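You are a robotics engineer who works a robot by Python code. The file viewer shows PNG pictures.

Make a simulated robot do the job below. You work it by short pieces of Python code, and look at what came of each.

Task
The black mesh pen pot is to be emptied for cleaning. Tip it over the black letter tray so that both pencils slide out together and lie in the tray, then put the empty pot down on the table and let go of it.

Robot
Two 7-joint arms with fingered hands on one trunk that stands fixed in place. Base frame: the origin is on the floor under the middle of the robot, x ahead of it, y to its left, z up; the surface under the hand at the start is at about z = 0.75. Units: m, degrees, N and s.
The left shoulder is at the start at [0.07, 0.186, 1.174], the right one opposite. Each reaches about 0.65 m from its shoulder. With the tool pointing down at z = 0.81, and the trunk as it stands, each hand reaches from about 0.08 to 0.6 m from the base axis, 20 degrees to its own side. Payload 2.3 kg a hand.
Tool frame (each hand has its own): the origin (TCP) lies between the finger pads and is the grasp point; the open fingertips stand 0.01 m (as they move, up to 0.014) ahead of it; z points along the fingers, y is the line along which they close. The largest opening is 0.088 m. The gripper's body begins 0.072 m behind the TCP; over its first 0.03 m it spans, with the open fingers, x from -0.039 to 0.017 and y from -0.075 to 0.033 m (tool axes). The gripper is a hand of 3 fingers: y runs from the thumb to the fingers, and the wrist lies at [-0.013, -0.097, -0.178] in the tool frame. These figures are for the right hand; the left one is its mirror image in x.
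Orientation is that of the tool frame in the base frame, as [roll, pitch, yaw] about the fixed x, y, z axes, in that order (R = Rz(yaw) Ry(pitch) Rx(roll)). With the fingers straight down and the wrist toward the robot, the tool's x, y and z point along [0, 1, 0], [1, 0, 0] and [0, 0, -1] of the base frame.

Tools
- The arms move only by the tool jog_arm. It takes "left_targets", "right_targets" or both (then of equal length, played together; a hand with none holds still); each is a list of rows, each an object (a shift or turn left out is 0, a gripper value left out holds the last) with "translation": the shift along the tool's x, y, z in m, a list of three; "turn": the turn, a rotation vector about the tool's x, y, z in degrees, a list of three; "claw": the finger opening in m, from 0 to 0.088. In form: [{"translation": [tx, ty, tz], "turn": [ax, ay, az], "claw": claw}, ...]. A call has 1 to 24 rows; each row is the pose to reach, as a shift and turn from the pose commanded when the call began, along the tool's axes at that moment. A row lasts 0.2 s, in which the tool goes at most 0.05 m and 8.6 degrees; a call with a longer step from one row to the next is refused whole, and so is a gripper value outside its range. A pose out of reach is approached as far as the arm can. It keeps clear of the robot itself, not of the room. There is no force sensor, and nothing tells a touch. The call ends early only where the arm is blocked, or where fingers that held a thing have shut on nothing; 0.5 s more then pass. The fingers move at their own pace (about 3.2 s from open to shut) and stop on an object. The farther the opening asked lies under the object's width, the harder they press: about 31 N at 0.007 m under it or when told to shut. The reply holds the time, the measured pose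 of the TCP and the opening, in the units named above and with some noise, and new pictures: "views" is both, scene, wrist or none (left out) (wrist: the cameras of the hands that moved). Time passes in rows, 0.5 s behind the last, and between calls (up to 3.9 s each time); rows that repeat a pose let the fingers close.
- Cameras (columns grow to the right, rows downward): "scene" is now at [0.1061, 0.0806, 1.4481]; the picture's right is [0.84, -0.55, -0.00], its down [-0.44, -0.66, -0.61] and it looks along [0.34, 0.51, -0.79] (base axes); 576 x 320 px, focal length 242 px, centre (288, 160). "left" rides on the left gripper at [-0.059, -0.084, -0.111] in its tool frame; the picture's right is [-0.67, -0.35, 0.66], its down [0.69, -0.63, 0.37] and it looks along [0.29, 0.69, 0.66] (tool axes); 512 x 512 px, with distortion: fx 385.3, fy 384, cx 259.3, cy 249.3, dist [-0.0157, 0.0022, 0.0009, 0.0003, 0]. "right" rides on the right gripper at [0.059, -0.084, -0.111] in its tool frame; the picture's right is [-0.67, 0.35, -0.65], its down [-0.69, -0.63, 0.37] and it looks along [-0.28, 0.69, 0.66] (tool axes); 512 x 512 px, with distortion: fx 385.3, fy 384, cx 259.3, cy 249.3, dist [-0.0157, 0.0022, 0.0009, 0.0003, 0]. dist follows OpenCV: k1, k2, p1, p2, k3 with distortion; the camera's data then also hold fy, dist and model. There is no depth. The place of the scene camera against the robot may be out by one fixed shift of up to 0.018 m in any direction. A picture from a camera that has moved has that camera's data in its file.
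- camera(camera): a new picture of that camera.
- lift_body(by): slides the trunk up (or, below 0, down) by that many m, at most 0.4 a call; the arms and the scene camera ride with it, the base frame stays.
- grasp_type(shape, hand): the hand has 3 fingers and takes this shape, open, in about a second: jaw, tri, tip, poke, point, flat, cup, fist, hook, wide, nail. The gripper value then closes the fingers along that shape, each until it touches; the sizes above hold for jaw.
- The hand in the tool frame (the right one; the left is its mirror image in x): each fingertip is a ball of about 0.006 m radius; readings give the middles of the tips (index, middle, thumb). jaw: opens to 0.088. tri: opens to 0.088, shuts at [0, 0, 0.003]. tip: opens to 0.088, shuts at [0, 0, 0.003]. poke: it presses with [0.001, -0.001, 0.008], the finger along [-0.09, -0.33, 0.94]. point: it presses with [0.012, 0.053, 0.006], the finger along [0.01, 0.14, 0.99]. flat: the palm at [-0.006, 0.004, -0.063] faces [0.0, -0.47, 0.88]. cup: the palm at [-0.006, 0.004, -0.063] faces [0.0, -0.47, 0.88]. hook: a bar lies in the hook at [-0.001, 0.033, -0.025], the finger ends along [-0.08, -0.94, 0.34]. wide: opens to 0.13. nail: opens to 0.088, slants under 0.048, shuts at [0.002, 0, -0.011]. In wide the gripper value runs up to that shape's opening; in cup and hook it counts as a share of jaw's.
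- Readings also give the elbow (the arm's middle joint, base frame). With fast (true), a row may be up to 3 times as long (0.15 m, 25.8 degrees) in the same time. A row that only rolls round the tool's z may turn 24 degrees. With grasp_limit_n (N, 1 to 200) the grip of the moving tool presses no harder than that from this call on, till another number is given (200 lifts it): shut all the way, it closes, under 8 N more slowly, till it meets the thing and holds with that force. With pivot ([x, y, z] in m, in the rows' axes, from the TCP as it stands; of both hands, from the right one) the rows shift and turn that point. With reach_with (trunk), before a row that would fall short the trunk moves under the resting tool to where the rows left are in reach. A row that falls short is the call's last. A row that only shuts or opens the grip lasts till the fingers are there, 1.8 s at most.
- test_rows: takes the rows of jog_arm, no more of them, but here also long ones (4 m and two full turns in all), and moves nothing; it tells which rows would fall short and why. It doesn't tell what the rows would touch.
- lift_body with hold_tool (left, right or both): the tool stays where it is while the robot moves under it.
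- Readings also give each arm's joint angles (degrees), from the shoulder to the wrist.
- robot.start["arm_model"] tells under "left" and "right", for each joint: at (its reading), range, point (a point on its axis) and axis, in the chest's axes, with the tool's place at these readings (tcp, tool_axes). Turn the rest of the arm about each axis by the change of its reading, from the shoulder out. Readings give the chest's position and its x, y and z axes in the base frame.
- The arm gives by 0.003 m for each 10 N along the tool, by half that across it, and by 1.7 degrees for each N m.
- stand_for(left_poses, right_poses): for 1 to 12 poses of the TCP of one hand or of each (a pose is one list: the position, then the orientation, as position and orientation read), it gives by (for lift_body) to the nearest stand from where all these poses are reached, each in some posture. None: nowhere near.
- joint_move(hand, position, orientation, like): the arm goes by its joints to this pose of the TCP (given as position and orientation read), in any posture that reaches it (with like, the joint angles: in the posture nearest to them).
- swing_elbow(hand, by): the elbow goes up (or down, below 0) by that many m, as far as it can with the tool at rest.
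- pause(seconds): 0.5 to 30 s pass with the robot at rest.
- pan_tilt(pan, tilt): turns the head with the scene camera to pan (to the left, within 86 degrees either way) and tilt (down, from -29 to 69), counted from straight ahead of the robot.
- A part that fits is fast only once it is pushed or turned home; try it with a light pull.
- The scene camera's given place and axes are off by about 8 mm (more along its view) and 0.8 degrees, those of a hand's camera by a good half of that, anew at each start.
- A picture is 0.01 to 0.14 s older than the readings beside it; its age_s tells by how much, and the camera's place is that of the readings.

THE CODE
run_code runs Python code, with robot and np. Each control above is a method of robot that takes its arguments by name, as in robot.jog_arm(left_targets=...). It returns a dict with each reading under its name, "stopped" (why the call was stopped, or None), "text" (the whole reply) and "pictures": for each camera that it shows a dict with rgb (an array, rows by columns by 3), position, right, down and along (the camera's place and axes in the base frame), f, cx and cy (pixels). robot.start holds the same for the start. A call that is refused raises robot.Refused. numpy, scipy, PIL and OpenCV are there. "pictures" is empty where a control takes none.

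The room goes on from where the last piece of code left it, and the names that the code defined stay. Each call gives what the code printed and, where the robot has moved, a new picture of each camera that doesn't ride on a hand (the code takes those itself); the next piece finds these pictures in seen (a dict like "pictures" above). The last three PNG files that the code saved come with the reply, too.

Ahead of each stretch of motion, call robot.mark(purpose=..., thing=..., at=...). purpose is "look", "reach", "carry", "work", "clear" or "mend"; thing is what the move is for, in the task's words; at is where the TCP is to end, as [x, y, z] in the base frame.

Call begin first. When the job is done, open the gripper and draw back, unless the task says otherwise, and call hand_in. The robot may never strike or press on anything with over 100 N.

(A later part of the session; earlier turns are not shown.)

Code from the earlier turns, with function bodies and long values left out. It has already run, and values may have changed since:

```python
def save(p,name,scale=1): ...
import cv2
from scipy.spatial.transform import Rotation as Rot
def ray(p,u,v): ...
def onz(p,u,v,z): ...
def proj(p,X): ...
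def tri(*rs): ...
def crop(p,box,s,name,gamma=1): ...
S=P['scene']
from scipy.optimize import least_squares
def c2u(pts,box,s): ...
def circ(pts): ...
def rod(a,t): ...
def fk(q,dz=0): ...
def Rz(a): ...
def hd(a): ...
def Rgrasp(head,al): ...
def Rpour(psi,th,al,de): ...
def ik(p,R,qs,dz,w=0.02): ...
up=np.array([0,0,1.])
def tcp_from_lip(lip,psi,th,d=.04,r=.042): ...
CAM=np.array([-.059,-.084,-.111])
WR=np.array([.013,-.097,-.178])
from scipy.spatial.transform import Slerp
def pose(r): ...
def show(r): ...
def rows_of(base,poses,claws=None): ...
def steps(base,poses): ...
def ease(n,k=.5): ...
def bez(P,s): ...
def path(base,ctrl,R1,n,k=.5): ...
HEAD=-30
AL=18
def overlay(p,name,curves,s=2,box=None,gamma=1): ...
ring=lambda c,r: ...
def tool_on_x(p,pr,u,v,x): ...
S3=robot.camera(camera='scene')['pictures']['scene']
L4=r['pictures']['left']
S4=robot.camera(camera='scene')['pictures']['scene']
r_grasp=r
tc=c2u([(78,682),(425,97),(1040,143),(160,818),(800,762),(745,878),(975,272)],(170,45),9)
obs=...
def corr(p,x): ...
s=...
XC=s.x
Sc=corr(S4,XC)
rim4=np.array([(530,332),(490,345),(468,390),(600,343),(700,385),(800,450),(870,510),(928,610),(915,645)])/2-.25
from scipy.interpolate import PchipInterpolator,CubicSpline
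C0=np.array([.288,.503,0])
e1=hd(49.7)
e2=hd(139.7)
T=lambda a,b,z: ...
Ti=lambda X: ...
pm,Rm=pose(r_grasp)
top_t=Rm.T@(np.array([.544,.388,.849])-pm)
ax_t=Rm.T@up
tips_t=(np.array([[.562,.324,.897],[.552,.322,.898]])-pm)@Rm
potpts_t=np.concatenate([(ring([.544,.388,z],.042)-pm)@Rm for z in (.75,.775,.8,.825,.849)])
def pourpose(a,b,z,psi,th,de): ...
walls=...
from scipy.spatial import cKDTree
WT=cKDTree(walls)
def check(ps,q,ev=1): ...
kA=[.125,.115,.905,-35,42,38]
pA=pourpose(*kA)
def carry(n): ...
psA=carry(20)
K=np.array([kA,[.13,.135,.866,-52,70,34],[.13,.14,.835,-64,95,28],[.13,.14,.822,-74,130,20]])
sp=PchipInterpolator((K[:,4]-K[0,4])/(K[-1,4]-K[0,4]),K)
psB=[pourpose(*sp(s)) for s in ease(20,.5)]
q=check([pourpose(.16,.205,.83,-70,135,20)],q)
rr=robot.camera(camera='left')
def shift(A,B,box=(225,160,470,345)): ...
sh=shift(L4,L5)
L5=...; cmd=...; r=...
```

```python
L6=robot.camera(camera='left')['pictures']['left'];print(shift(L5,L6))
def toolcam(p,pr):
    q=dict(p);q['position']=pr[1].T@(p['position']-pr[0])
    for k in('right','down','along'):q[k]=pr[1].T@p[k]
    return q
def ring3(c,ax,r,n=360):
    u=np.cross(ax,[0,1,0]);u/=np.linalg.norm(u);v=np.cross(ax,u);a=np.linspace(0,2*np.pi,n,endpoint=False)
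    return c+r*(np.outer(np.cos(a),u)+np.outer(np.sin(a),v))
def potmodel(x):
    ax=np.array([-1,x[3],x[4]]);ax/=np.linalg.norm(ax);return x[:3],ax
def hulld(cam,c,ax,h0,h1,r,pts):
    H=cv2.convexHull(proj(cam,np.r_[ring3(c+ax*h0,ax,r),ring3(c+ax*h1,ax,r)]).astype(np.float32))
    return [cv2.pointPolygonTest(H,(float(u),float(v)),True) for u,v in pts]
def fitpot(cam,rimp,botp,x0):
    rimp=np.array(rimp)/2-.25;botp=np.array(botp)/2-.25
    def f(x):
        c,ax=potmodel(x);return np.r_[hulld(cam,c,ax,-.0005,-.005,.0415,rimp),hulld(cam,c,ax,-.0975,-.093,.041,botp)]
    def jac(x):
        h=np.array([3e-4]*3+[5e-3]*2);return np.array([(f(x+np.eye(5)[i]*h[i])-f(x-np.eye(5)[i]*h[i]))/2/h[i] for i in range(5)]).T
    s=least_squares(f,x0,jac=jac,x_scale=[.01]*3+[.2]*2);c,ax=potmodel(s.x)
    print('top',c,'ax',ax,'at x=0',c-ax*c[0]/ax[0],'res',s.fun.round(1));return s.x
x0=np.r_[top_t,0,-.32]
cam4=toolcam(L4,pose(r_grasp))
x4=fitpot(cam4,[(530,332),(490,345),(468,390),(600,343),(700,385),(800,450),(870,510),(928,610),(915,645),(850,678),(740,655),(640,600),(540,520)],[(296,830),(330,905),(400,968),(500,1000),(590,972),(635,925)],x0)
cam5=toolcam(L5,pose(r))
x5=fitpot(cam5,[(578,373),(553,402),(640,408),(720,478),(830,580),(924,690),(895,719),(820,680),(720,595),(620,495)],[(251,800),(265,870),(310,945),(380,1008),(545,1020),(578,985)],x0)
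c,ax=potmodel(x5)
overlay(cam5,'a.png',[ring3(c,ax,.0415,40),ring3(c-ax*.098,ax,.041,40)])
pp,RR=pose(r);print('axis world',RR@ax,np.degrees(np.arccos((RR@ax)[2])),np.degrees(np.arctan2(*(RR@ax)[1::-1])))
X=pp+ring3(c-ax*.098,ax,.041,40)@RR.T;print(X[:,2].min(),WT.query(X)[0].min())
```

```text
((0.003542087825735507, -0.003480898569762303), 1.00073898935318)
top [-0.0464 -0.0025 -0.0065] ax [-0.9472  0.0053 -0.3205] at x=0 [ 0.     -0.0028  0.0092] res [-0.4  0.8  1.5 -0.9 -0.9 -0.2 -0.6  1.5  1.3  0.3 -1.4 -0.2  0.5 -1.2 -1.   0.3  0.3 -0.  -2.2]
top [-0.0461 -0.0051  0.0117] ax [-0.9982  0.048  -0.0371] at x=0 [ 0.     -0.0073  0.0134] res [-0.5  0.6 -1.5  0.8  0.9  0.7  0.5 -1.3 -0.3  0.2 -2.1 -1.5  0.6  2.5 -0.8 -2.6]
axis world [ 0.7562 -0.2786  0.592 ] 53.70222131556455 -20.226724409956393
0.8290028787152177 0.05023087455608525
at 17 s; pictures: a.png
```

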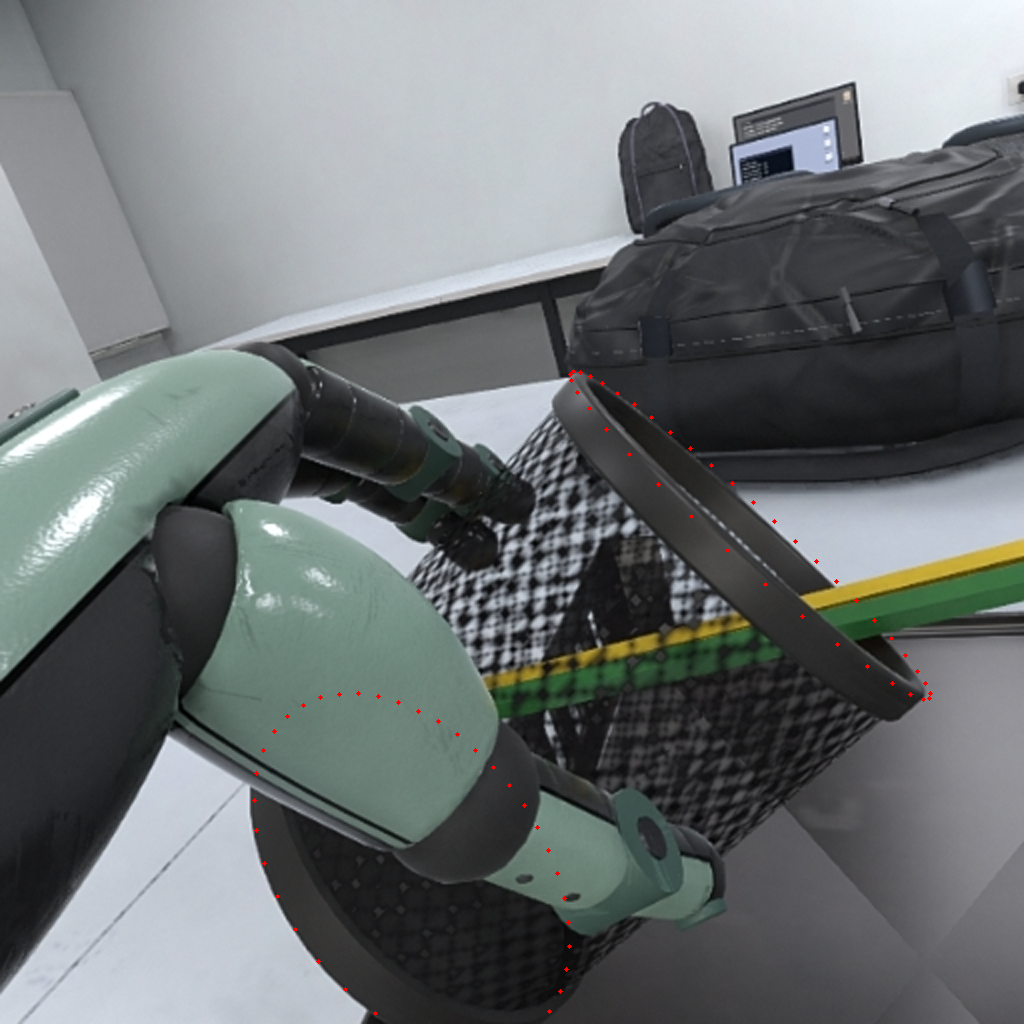

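```python
def setpot(x):
    global top_t,ax_t,M,potpts_t,tips_t
    top_t,ax_t=potmodel(x)
    f=np.array([0,0,1.])-ax_t*ax_t[2];f/=np.linalg.norm(f);M=np.c_[f,np.cross(ax_t,f),ax_t]
    potpts_t=np.concatenate([ring3(top_t-ax_t*h,ax_t,.042,36) for h in (0,.025,.05,.075,.098)])
    tips_t=np.array([top_t+M@(hd(-47)*.066+up*.048)])
def pourpose(a,b,z,psi,th,de):
    t=np.radians(th);R=rod(hd(psi+90),t)@Rz(psi+de)@M.T;lo=hd(psi)*np.cos(t)-up*np.sin(t)
    return T(a,b,z)-lo*.041-R@top_t,R
def state(pr):
    p,R=pr;ax=R@ax_t;t=np.arccos(ax[2]);psi=np.degrees(np.arctan2(ax[1],ax[0]))
    Q=rod(hd(psi+90),-t)@R@M;de=(np.degrees(np.arctan2(Q[1,0],Q[0,0]))-psi+180)%360-180
    lo=hd(psi)*np.cos(t)-up*np.sin(t)
    return np.r_[Ti(p+R@top_t+lo*.041),psi,np.degrees(t),de]
setpot(x5);k0=state(cmd);print(k0)
K=np.array([k0,[.125,.125,.858,-37,76,31],[.12,.135,.832,-52,98,32],[.12,.135,.822,-66,130,32]])
sp=PchipInterpolator(K[:,4],K)
psB=[pourpose(*sp(k0[4]+s*(130-k0[4]))) for s in ease(16,.5)];print(steps(cmd,psB))
q=check(psB,np.array(r['left_joint angles']),2)
q=check([pourpose(.14,.205,.83,-56,135,32)],q)
print(robot.test_rows(left_targets=rows_of(cmd,psB+[pourpose(.14,.205,.83,-56,135,32)]))['text'])
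```

```text
[  0.1391   0.1161   0.8847 -20.2199  53.8596  28.4995]
(np.float64(0.006688790025720653), np.float64(7.198649272120528))
0 tilt 57 [140.  59. -80.  66. -51.  49.  96.] e0.000 pot 0.048 low 0.827 cam 0.148 body 0.111 wr 0.140 tip [0.133 0.061 0.889]
2 tilt 65 [137.  61. -81.  62. -54.  51.  94.] e0.000 pot 0.045 low 0.829 cam 0.142 body 0.116 wr 0.143 tip [0.123 0.065 0.872]
4 tilt 75 [133.  62. -82.  56. -55.  54.  88.] e0.000 pot 0.040 low 0.833 cam 0.132 body 0.120 wr 0.145 tip [0.111 0.071 0.851]
6 tilt 86 [129.  64. -80.  52. -56.  57.  78.] e0.000 pot 0.035 low 0.837 cam 0.116 body 0.119 wr 0.142 tip [0.101 0.082 0.825]
8 tilt 98 [126.  63. -79.  52. -54.  59.  64.] e0.000 pot 0.039 low 0.831 cam 0.099 body 0.117 wr 0.139 tip [0.094 0.095 0.803]
10 tilt 109 [124.  59. -78.  59. -50.  63.  48.] e0.000 pot 0.054 low 0.826 cam 0.088 body 0.117 wr 0.138 tip [0.092 0.104 0.789]
12 tilt 119 [122.  55. -76.  67. -45.  66.  34.] e0.000 pot 0.069 low 0.823 cam 0.077 body 0.112 wr 0.134 tip [0.093 0.113 0.78 ]
14 tilt 127 [121.  52. -75.  73. -41.  69.  22.] e0.000 pot 0.081 low 0.821 cam 0.068 body 0.108 wr 0.130 tip [0.094 0.12  0.775]
15 tilt 130 [120.  51. -75.  75. -40.  71.  18.] e0.000 pot 0.082 low 0.821 cam 0.066 body 0.106 wr 0.128 tip [0.095 0.122 0.774]
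0 tilt 135 [118.  58. -75.  61. -36.  57.  20.] e0.000 pot 0.046 low 0.829 cam 0.058 body 0.111 wr 0.126 tip [0.119 0.192 0.78 ]
every row is in reach
left fingertips at the last pose, as now bent (base frame): [[0.267, 0.743, 0.914], [0.26, 0.75, 0.923], [0.185, 0.732, 0.888]]
at 17 s; pictures: scene
```

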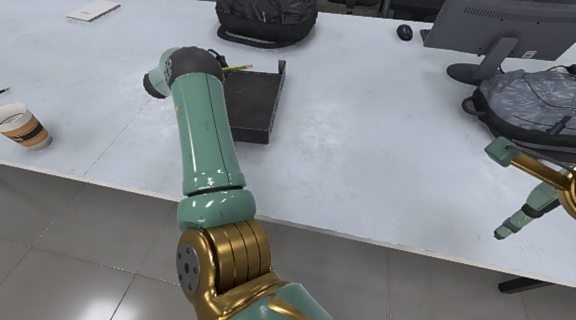

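```python
robot.mark(purpose='work',thing='black mesh pen pot, tipped over the black letter tray',at=psB[-1][0].tolist())
def go(ps,**kw):
    global r,cmd,Lw,Sw
    print('steps',steps(cmd,ps))
    r=robot.jog_arm(left_targets=rows_of(cmd,ps,kw.pop('claws',None)),views='wrist',**kw);show(r)
    cmd=ps[-1]
    print('err',pose(r)[0]-cmd[0],np.degrees(Rot.from_matrix(pose(r)[1]@cmd[1].T).as_rotvec()))
    Lw=r['pictures']['left'];Sw=robot.camera(camera='scene')['pictures']['scene']
def look(box=(150,20,320,160)):
    crop(Sw,box,7,'b.png',.7)
    overlay(toolcam(Lw,pose(r)),'a.png',[ring3(top_t,ax_t,.0415,40),ring3(top_t-ax_t*.098,ax_t,.041,40)],gamma=.8)
go(psB[:9]);look()
```

```text
steps (np.float64(0.0052524189715511295), np.float64(7.198649272120528))
stopped None
clock 20.2
left_position [0.238, 0.7095, 0.8962]
left_orientation [148.2, -11.0, 126.8]
left_gripper_width 0.0761
left_fingertips [[-0.0048, 0.043, 0.0037], [0.0091, 0.0413, 0.0037], [0.0003, -0.0438, 0.0029]]
left_joint angles [131.4, 61.8, -80.7, 56.2, -55.8, 59.8, 61.7]
left_elbow [0.1409, 0.3973, 1.0713]
chest position [0.0021, 0.0049, 1.0143]
right_position [0.4247, 0.0409, 0.9876]
err [-0.001  -0.001   0.0023] [-0.0649 -0.1156 -0.0531]
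at 20 s; pictures: scene, b.png, a.png
```

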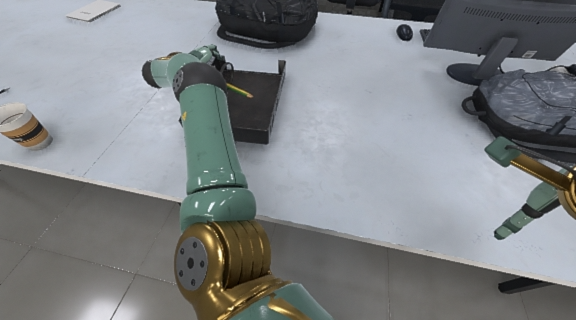

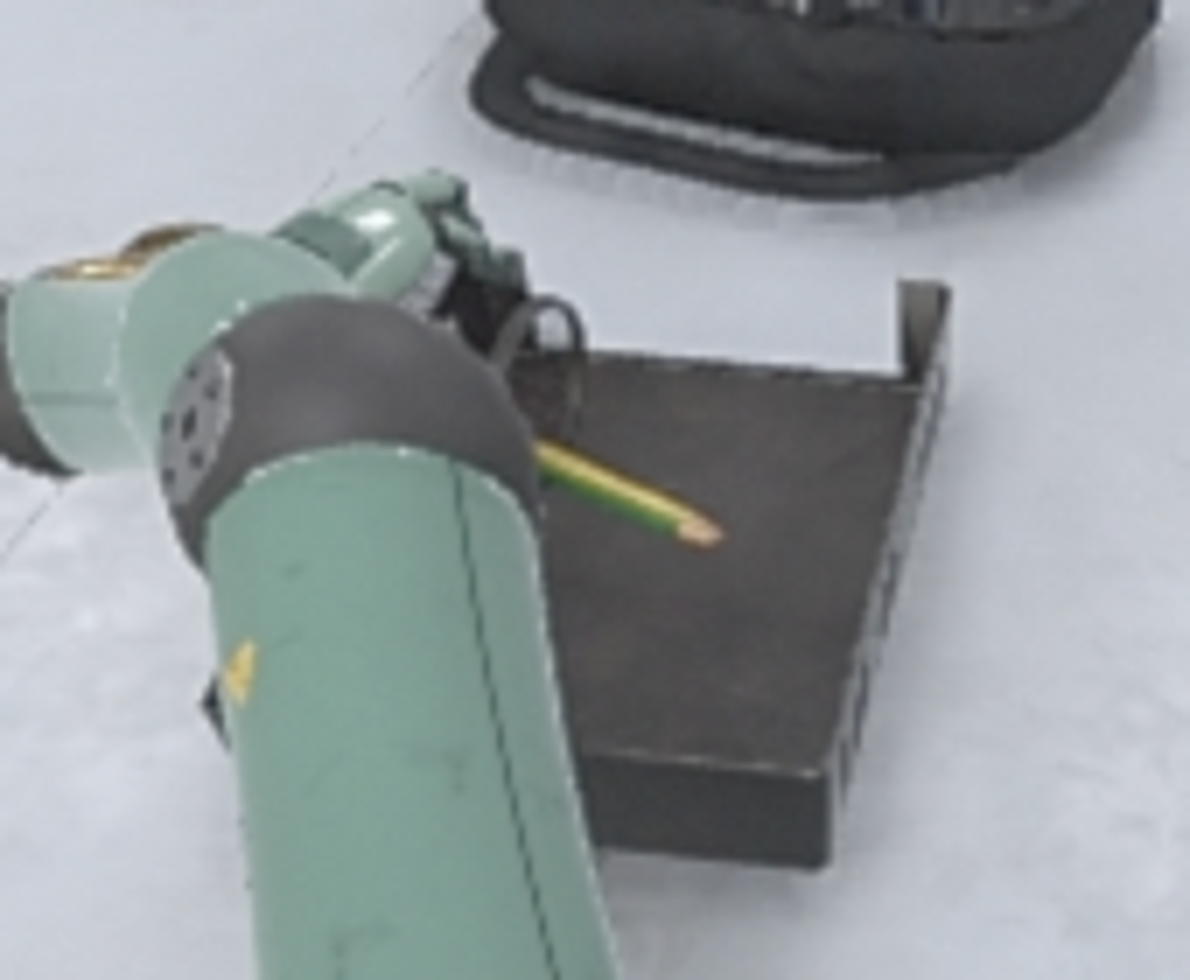

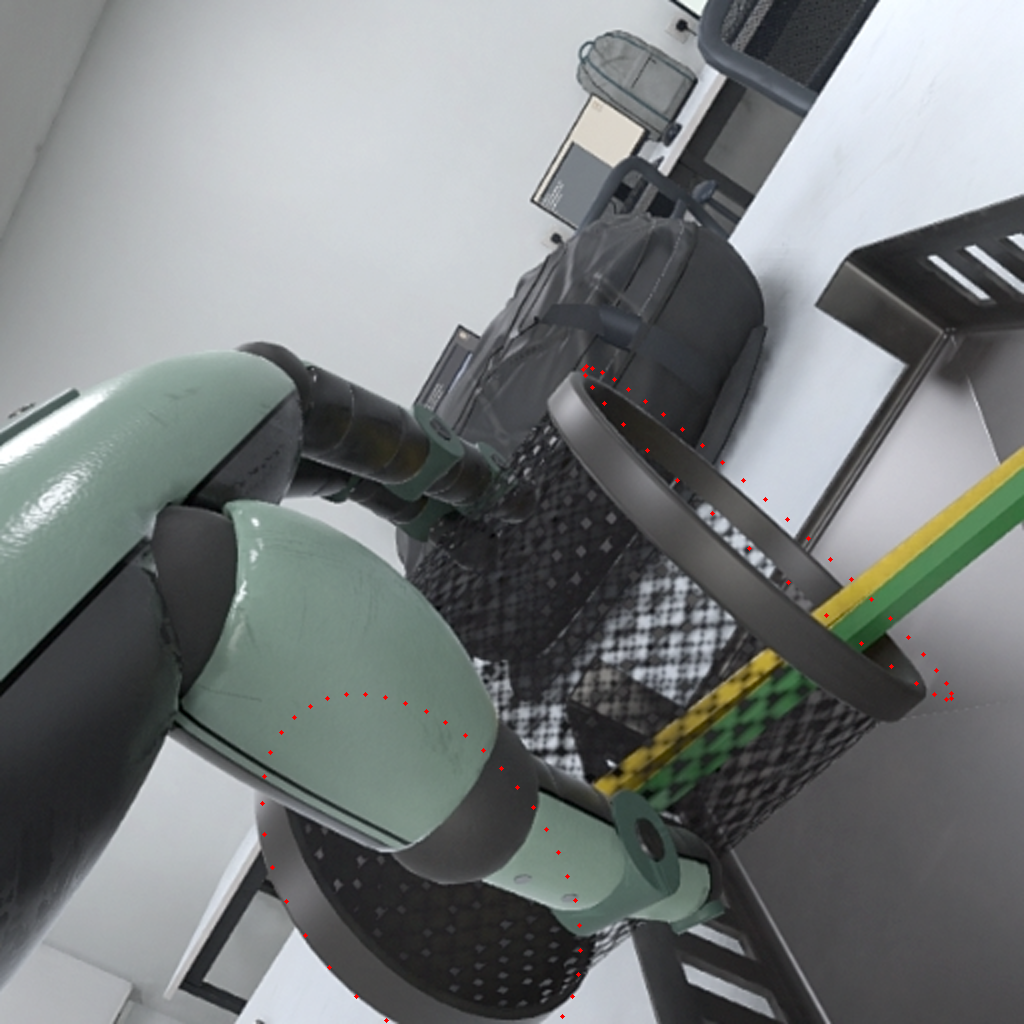

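```python
go(psB[9:]);look()
```

```text
steps (np.float64(0.006688790025720653), np.float64(6.580322001246368))
stopped None
clock 22.1
left_position [0.2613, 0.68, 0.897]
left_orientation [149.3, -43.3, 112.1]
left_gripper_width 0.0766
left_fingertips [[-0.0048, 0.043, 0.0037], [0.0091, 0.0413, 0.0037], [-0.0004, -0.0435, 0.0032]]
left_joint angles [125.9, 49.9, -75.8, 78.2, -42.6, 70.1, 14.6]
left_elbow [0.179, 0.3753, 1.0869]
chest position [0.0025, 0.0045, 1.0143]
right_position [0.4247, 0.0409, 0.9877]
err [-0.0011 -0.0002  0.0028] [ 0.0046  0.1155 -0.1392]
at 22 s; pictures: scene, b.png, a.png
```

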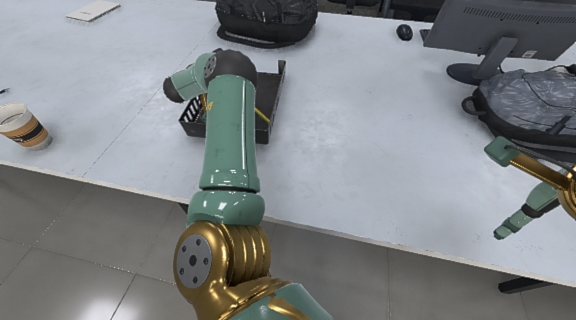

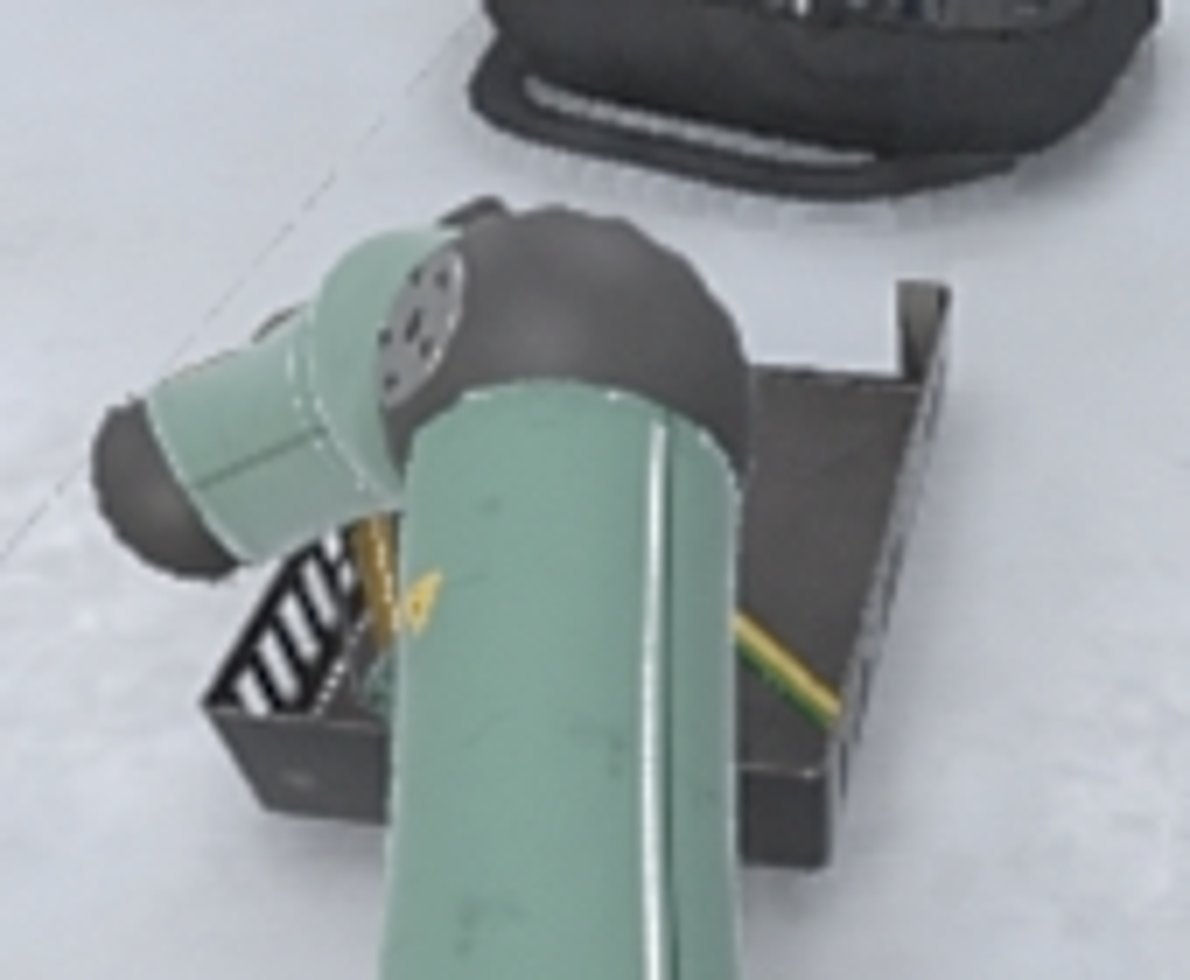

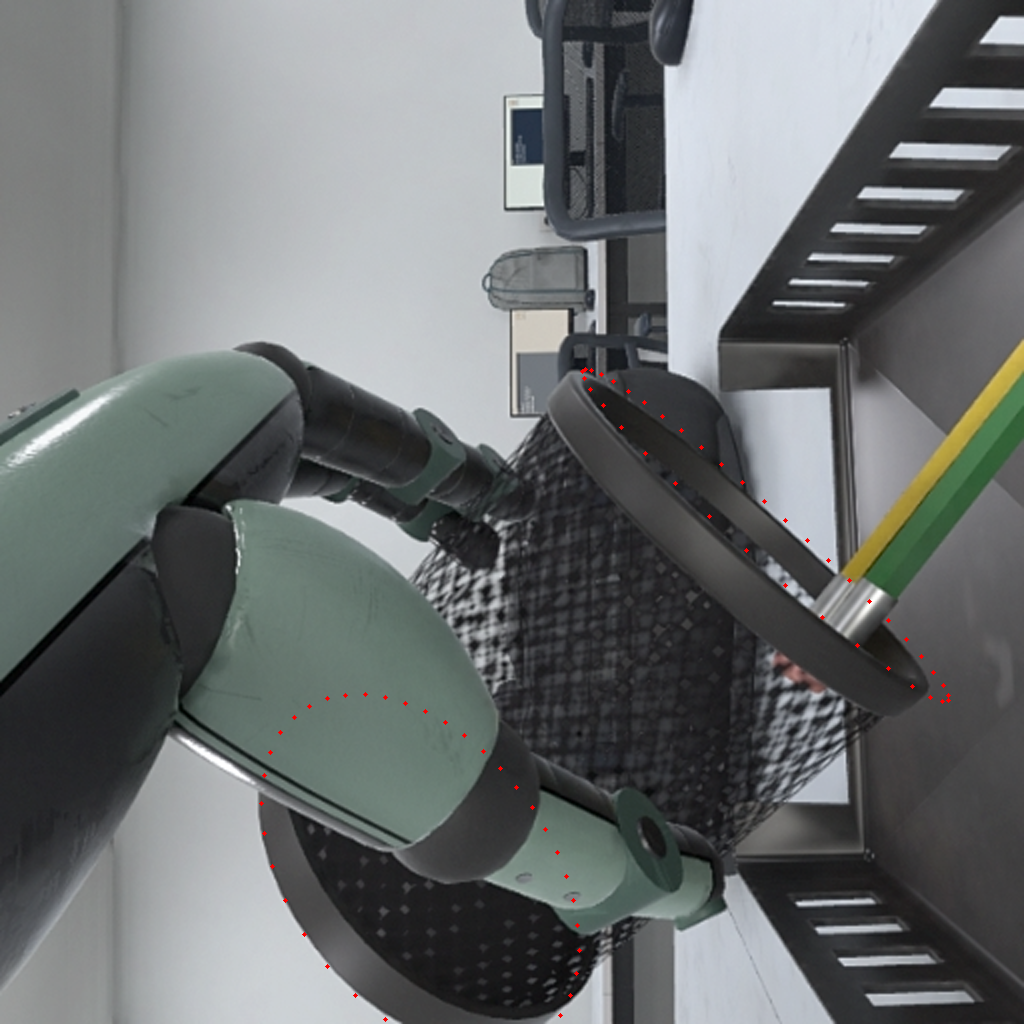

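```python
kB=K[-1];kC=np.array([.14,.18,.797,-62,131,32])
psC=[pourpose(*bez([kB,[.128,.152,.797,-65,130,32],kC],s)) for s in ease(7,.5)]
q=check(psC,np.array(r['left_joint angles']),2)
ok=min(WT.query(p+potpts_t@R.T)[0].min() for p,R in psC)>.025
t=robot.test_rows(left_targets=rows_of(cmd,psC))['text'];print(t)
if ok and 'every row' in t:
    robot.mark(purpose='work',thing='black mesh pen pot, drawn off the pencils over the black letter tray',at=psC[-1][0].tolist())
    go(psC);look()
```

```text
0 tilt 130 [124.  53. -73.  74. -43.  68.  15.] e0.000 pot 0.079 low 0.817 cam 0.061 body 0.101 wr 0.123 tip [0.097 0.126 0.769]
2 tilt 130 [122.  57. -70.  68. -43.  65.  15.] e0.000 pot 0.062 low 0.805 cam 0.048 body 0.089 wr 0.110 tip [0.103 0.138 0.757]
4 tilt 131 [119.  61. -68.  61. -43.  62.  16.] e0.000 pot 0.046 low 0.798 cam 0.037 body 0.083 wr 0.101 tip [0.11  0.154 0.75 ]
6 tilt 131 [118.  64. -66.  55. -44.  59.  18.] e0.000 pot 0.038 low 0.796 cam 0.033 body 0.082 wr 0.098 tip [0.116 0.167 0.748]
every row is in reach
left fingertips at the last pose, as now bent (base frame): [[0.283, 0.726, 0.881], [0.277, 0.735, 0.89], [0.202, 0.724, 0.854]]
steps (np.float64(0.009615060467429304), np.float64(0.825748952416628))
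stopped None
clock 24.0
left_position [0.2408, 0.7239, 0.8717]
left_orientation [148.9, -44.4, 116.6]
left_gripper_width 0.0779
left_fingertips [[-0.0034, 0.0434, 0.0042], [0.0091, 0.0413, 0.0037], [-0.0022, -0.0427, 0.0036]]
left_joint angles [119.9, 62.5, -68.7, 59.2, -42.5, 61.1, 16.6]
left_elbow [0.15, 0.3944, 1.0528]
chest position [0.0022, 0.0049, 1.0143]
right_position [0.4246, 0.041, 0.9877]
err [-0.0009  0.0005  0.0026] [ 0.2272 -0.1234  0.0829]
at 24 s; pictures: scene, b.png, a.png
```

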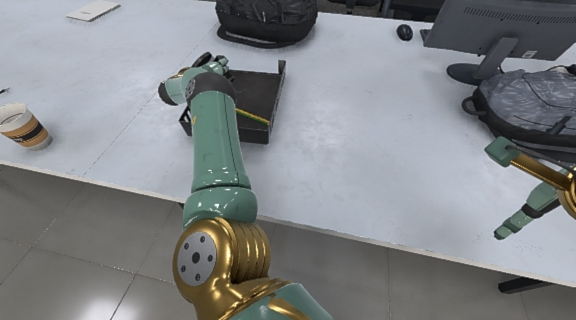

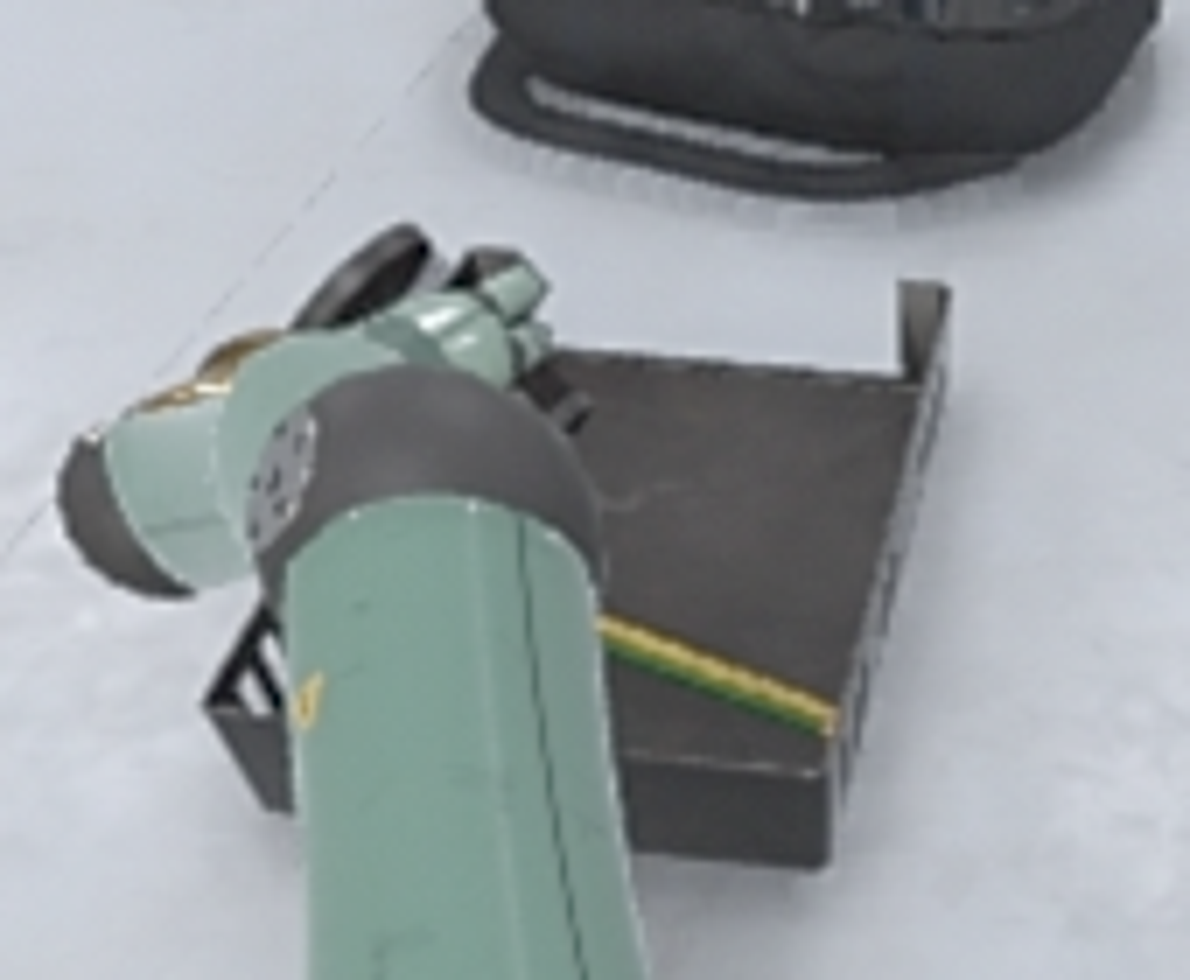

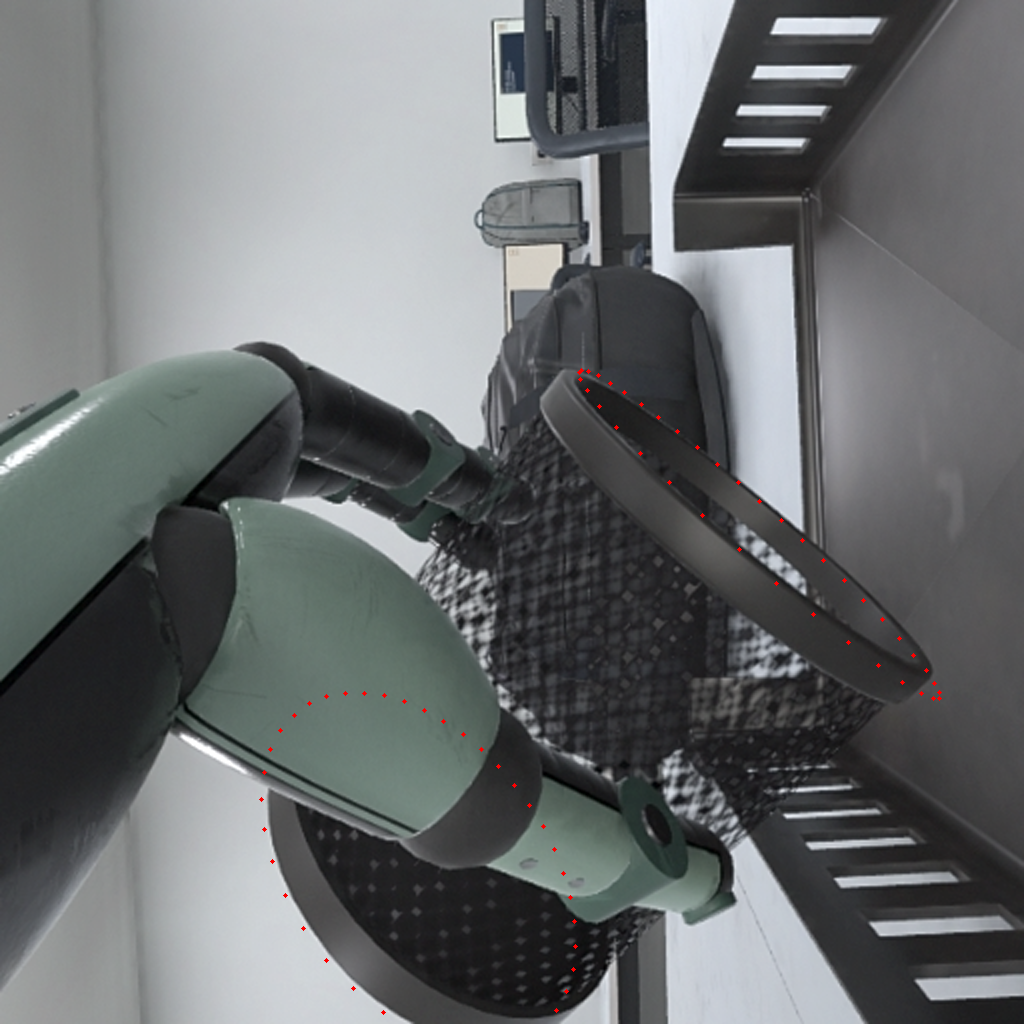

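```python
cam7=toolcam(Lw,pose(r));cam7['position']=CAM.copy()
x7=fitpot(cam7,[(568,370),(541,400),(630,395),(720,462),(830,560),(932,670),(897,701),(820,675),(720,600),(620,505)],[(268,810),(285,880),(330,952),(400,1008),(565,1018),(610,960)],x5)
def armov(S_,rr,name,box):
    p,R=pose(rr);_,_,J=fk(np.array(rr['left_joint angles']),-.16)
    w=p+R@WR;e=np.array(rr['left_elbow'])
    overlay(corr(S_,XC),name,[np.linspace(e,w,15),np.linspace(w,p,15),ring3(w,(w-S_['position'])/np.linalg.norm(w-S_['position']),.04,30)],s=7,box=box)
armov(Sw,r,'a.png',(140,30,280,140));armov(S4,r_grasp,'b.png',(260,70,400,170))
```

```text
top [-0.0451 -0.0021  0.0081] ax [-0.9928  0.0637 -0.101 ] at x=0 [ 0.     -0.005   0.0127] res [-0.4  0.8 -2.   0.1  2.5  0.4  2.  -2.6 -1.   1.3 -2.2 -1.3 -0.2  2.5 -0.6 -3.4]
at 24 s; pictures: a.png, b.png
```

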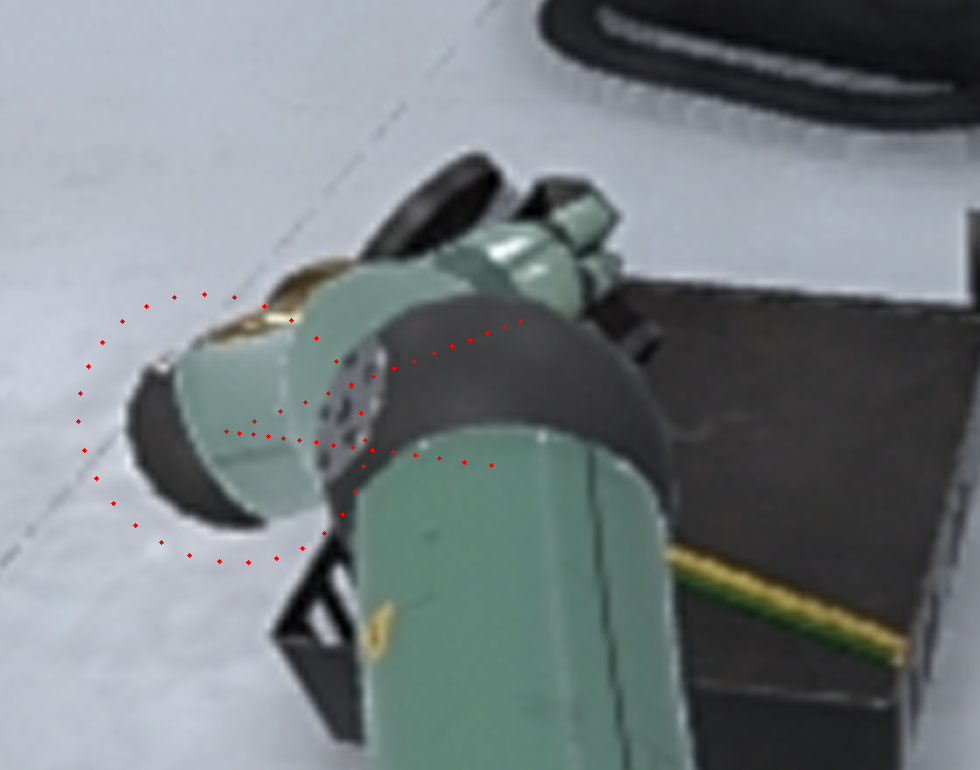

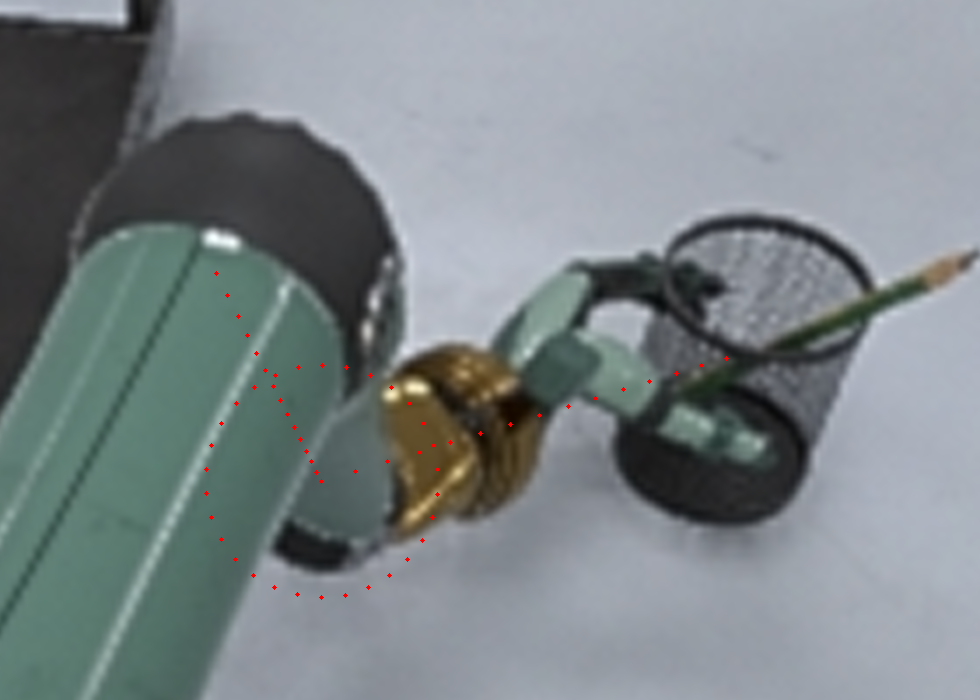

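```python
setpot(x7)
def upright(xy,h,head):
    R=Rz(head)@M.T;return np.array([xy[0],xy[1],.75+.0985+h])-R@top_t,R
PL=[.535,.39];HP=-27
pE=upright(PL,.03,HP)
sl=Slerp([0,1],Rot.from_matrix([cmd[1],pE[1]]))
psD=[(bez([cmd[0],cmd[0]+[.04,-.06,.11],pE[0]+[-.05,.06,.15],pE[0]],s),sl(u).as_matrix()) for s,u in zip(ease(22,.5),np.minimum(np.r_[ease(20,.3),1,1],1))]
print(steps(cmd,psD));q=check(psD,np.array(r['left_joint angles']),2)
print(robot.test_rows(left_targets=rows_of(cmd,psD))['text'])
```

```text
(np.float64(0.03033368182908798), np.float64(7.319348068393612))
0 tilt 123 [120.  63. -70.  56. -46.  60.  25.] e0.000 pot 0.046 low 0.807 cam 0.047 body 0.093 wr 0.109 tip [0.108 0.145 0.763]
2 tilt 112 [125.  59. -76.  58. -51.  63.  41.] e0.000 pot 0.064 low 0.830 cam 0.081 body 0.117 wr 0.135 tip [0.097 0.106 0.792]
4 tilt 99 [129.  54. -80.  61. -56.  66.  56.] e0.000 pot 0.093 low 0.856 cam 0.117 body 0.141 wr 0.159 tip [0.084 0.055 0.827]
6 tilt 85 [132.  48. -80.  67. -59.  68.  70.] e0.000 pot 0.079 low 0.876 cam 0.151 body 0.157 wr 0.176 tip [ 0.071 -0.006  0.866]
8 tilt 71 [134.  42. -77.  74. -61.  69.  81.] e0.000 pot 0.081 low 0.877 cam 0.176 body 0.163 wr 0.181 tip [ 0.059 -0.073  0.904]
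10 tilt 56 [135.  36. -70.  82. -60.  68.  89.] e0.000 pot 0.064 low 0.873 cam 0.189 body 0.156 wr 0.172 tip [ 0.049 -0.139  0.936]
12 tilt 42 [135.  33. -60.  88. -55.  66.  93.] e0.000 pot 0.096 low 0.865 cam 0.194 body 0.135 wr 0.149 tip [ 0.042 -0.198  0.958]
14 tilt 28 [132.  33. -47.  91. -48.  66.  94.] e0.000 pot 0.122 low 0.851 cam 0.192 body 0.110 wr 0.114 tip [ 0.038 -0.245  0.969]
16 tilt 16 [125.  36. -34.  90. -40.  67.  95.] e0.000 pot 0.154 low 0.834 cam 0.183 body 0.094 wr 0.080 tip [ 0.037 -0.278  0.968]
18 tilt 5 [113.  38. -20.  85. -35.  69.  97.] e0.000 pot 0.189 low 0.814 cam 0.171 body 0.092 wr 0.061 tip [ 0.038 -0.297  0.958]
code13:22: RuntimeWarning: invalid value encountered in arccos
  print(i,'tilt %.0f'%np.degrees(np.arccos((R@ax_t)[2])),q.round(0),'e%.3f'%e,'pot %.3f low %.3f cam %.3f body %.3f wr %.3f'%(WT.query(X)[0].min(),X[:,2].min(),WT.query(cam)[0]-.025,WT.query(body)[0]-.04,WT.query(wr)[0]-.05),'tip',Ti(p+R@tips_t[0]).round(3))
20 tilt nan [103.  38. -12.  79. -31.  71.  98.] e0.000 pot 0.213 low 0.792 cam 0.165 body 0.100 wr 0.062 tip [ 0.038 -0.31   0.938]
21 tilt nan [100.  37. -10.  76. -30.  71.  97.] e0.000 pot 0.220 low 0.781 cam 0.165 body 0.104 wr 0.065 tip [ 0.037 -0.316  0.927]
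every row is in reach
left fingertips at the last pose, as now bent (base frame): [[0.55, 0.438, 0.843], [0.548, 0.437, 0.83], [0.509, 0.362, 0.835]]
at 24 s; pictures: scene
```

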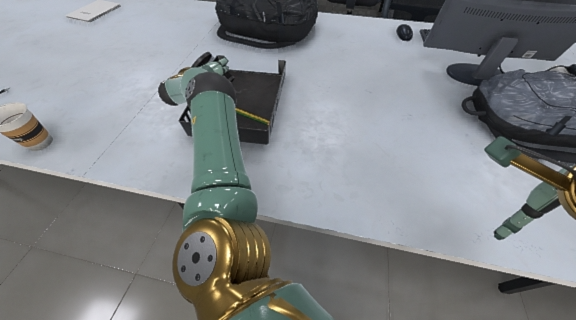

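```python
robot.mark(purpose='carry',thing='empty pen pot, back to the table',at=upright(PL,0,HP)[0].tolist())
go(psD);crop(Sw,(170,45,400,165),6,'b.png',.7)
cam8=toolcam(Lw,pose(r));cam8['position']=CAM.copy()
overlay(cam8,'a.png',[ring3(top_t,ax_t,.0415,40),ring3(top_t-ax_t*.098,ax_t,.041,40)],gamma=.8)
```

```text
steps (np.float64(0.03033368182908798), np.float64(7.319348068393612))
stopped None
clock 29.5
left_position [0.5268, 0.4013, 0.8363]
left_orientation [145.5, 82.9, 118.3]
left_gripper_width 0.0783
left_fingertips [[-0.0034, 0.0434, 0.0042], [0.0095, 0.0416, 0.0036], [0.0013, -0.0422, 0.0026]]
left_joint angles [102.1, 40.4, -6.3, 78.7, -32.9, 69.6, 92.8]
left_elbow [0.2435, 0.3373, 1.0262]
chest position [0.0054, 0.0041, 1.0142]
right_position [0.4248, 0.0409, 0.9876]
err [0.0007 0.0012 0.0017] [ 0.3475 -0.119  -0.0309]
at 30 s; pictures: scene, b.png, a.png
```

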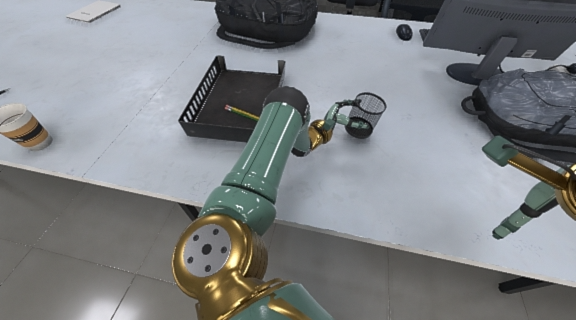

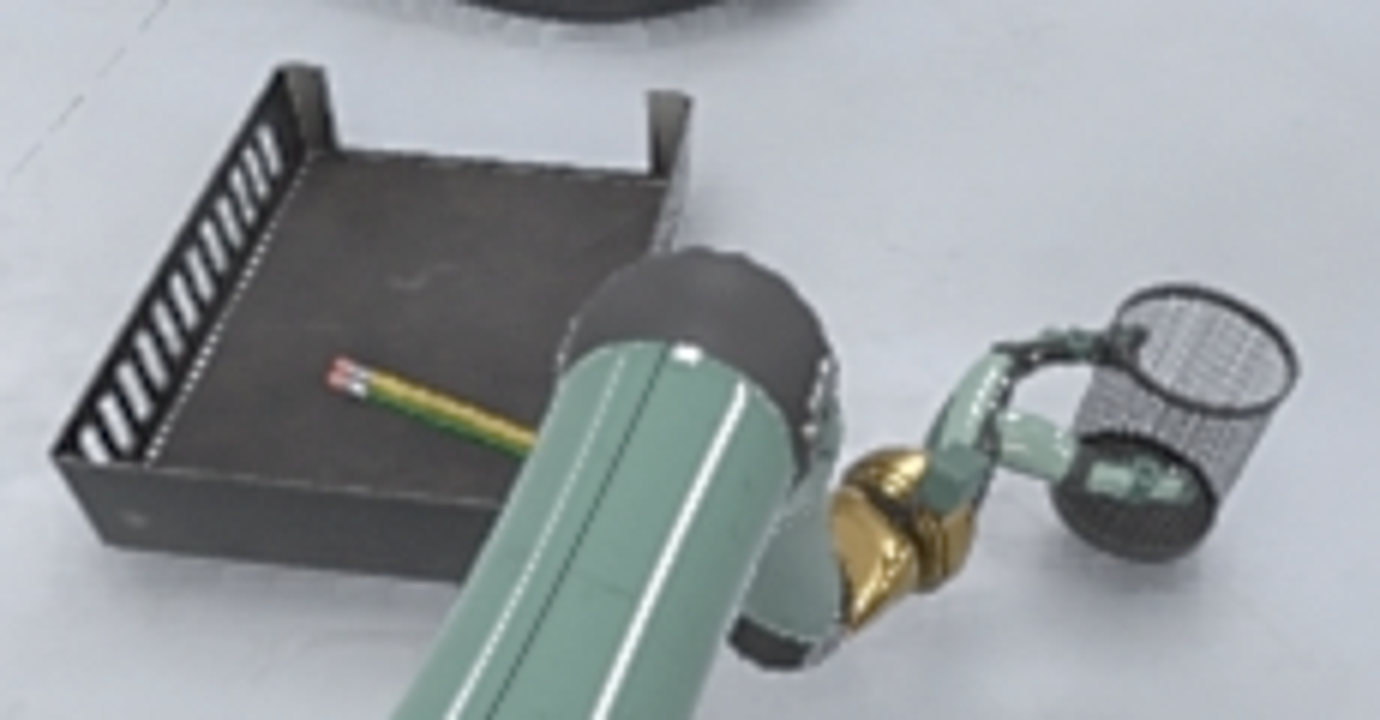

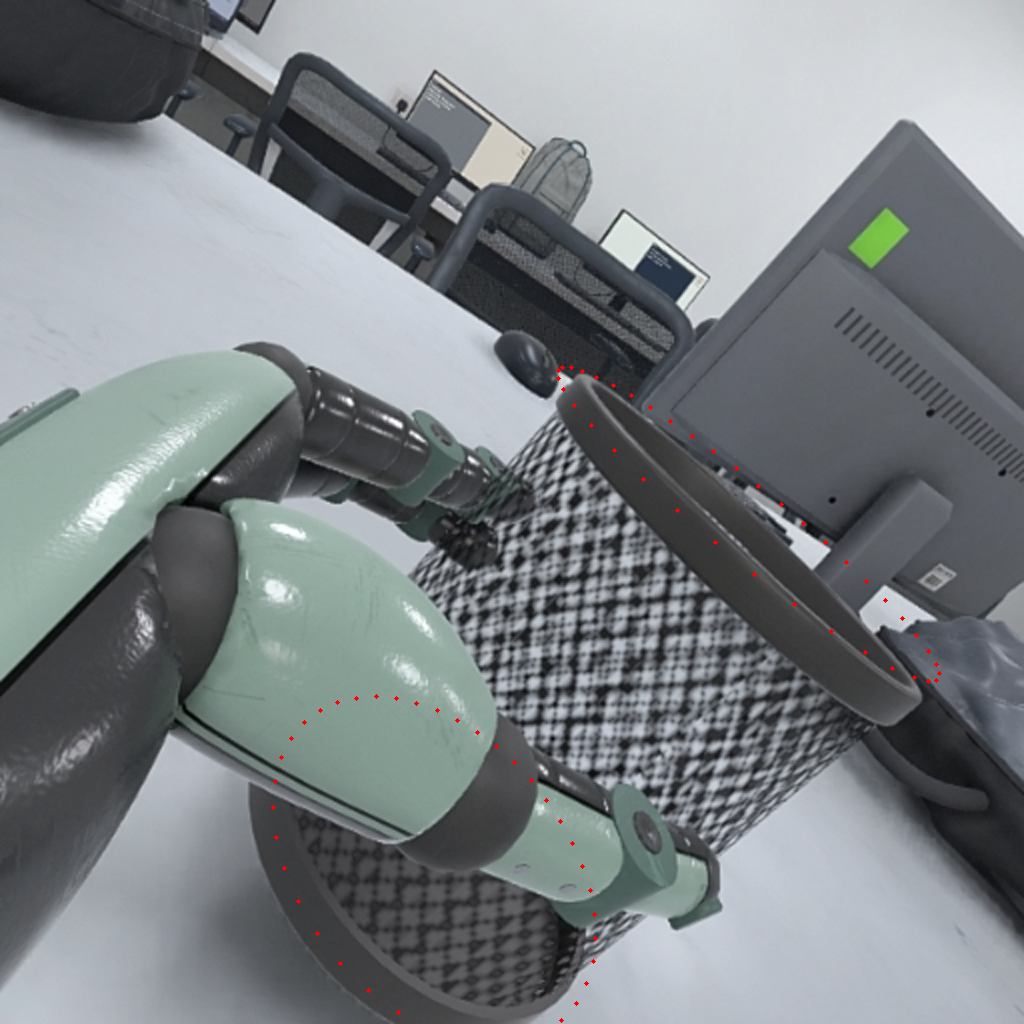

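```python
x8=fitpot(cam8,[(583,374),(557,403),(640,410),(720,483),(830,588),(920,697),(888,725),(820,683),(720,596),(620,493)],[(249,800),(262,865),(310,945),(385,1008),(540,1020),(577,985)],x5)
c,ax=potmodel(x8);pp,RR=pose(r)
c4,ax4=potmodel(x4);z0=(pm+Rm@(c4-ax4*.098))[2]
zb=(pp+RR@(c-ax*.098))[2];print('tilt',np.degrees(np.arccos((RR@ax)[2])),zb,z0)
d=zb-z0;print(d,'wrist z',(pp+RR@WR)[2]-d)
if .024<d<.038:
    psE=[(cmd[0]-up*d*s,cmd[1]) for s in (.25,.55,.78,.92,1)]
    robot.mark(purpose='carry',thing='empty pen pot, set on the table',at=psE[-1][0].tolist())
    go(psE);crop(Sw,(170,45,400,165),6,'b.png',.7)
    cam9=toolcam(Lw,pose(r));cam9['position']=CAM.copy()
    overlay(cam9,'a.png',[ring3(top_t,ax_t,.0415,40),ring3(top_t-ax_t*.098,ax_t,.041,40)],gamma=.8)
```

```text
top [-0.043  -0.0029  0.0116] ax [-0.9989  0.043  -0.0206] at x=0 [ 0.     -0.0048  0.0125] res [-1.7  0.3 -1.5  1.1  1.2  1.6 -0.5 -0.8 -0.2  0.2 -2.8 -2.1  0.6  3.8 -0.9 -4.4]
tilt 4.922926632896484 0.7799174556307913 0.7509121185130662
0.029005337117725127 wrist z 0.8057351609801136
steps (np.float64(0.008701601135317594), np.float64(0.0))
stopped None
clock 31.0
left_position [0.5268, 0.4025, 0.8083]
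left_orientation [146.4, 83.0, 119.3]
left_gripper_width 0.0783
left_fingertips [[-0.0051, 0.044, 0.0039], [0.0095, 0.0416, 0.0036], [0.0007, -0.0421, 0.0033]]
left_joint angles [92.3, 39.5, -2.0, 71.1, -31.5, 70.5, 94.4]
left_elbow [0.2488, 0.3353, 0.9994]
chest position [0.005, 0.0039, 1.0142]
right_position [0.4246, 0.0408, 0.9877]
err [0.0007 0.0024 0.0027] [ 0.2068 -0.0701  0.0759]
at 31 s; pictures: scene, b.png, a.png
```

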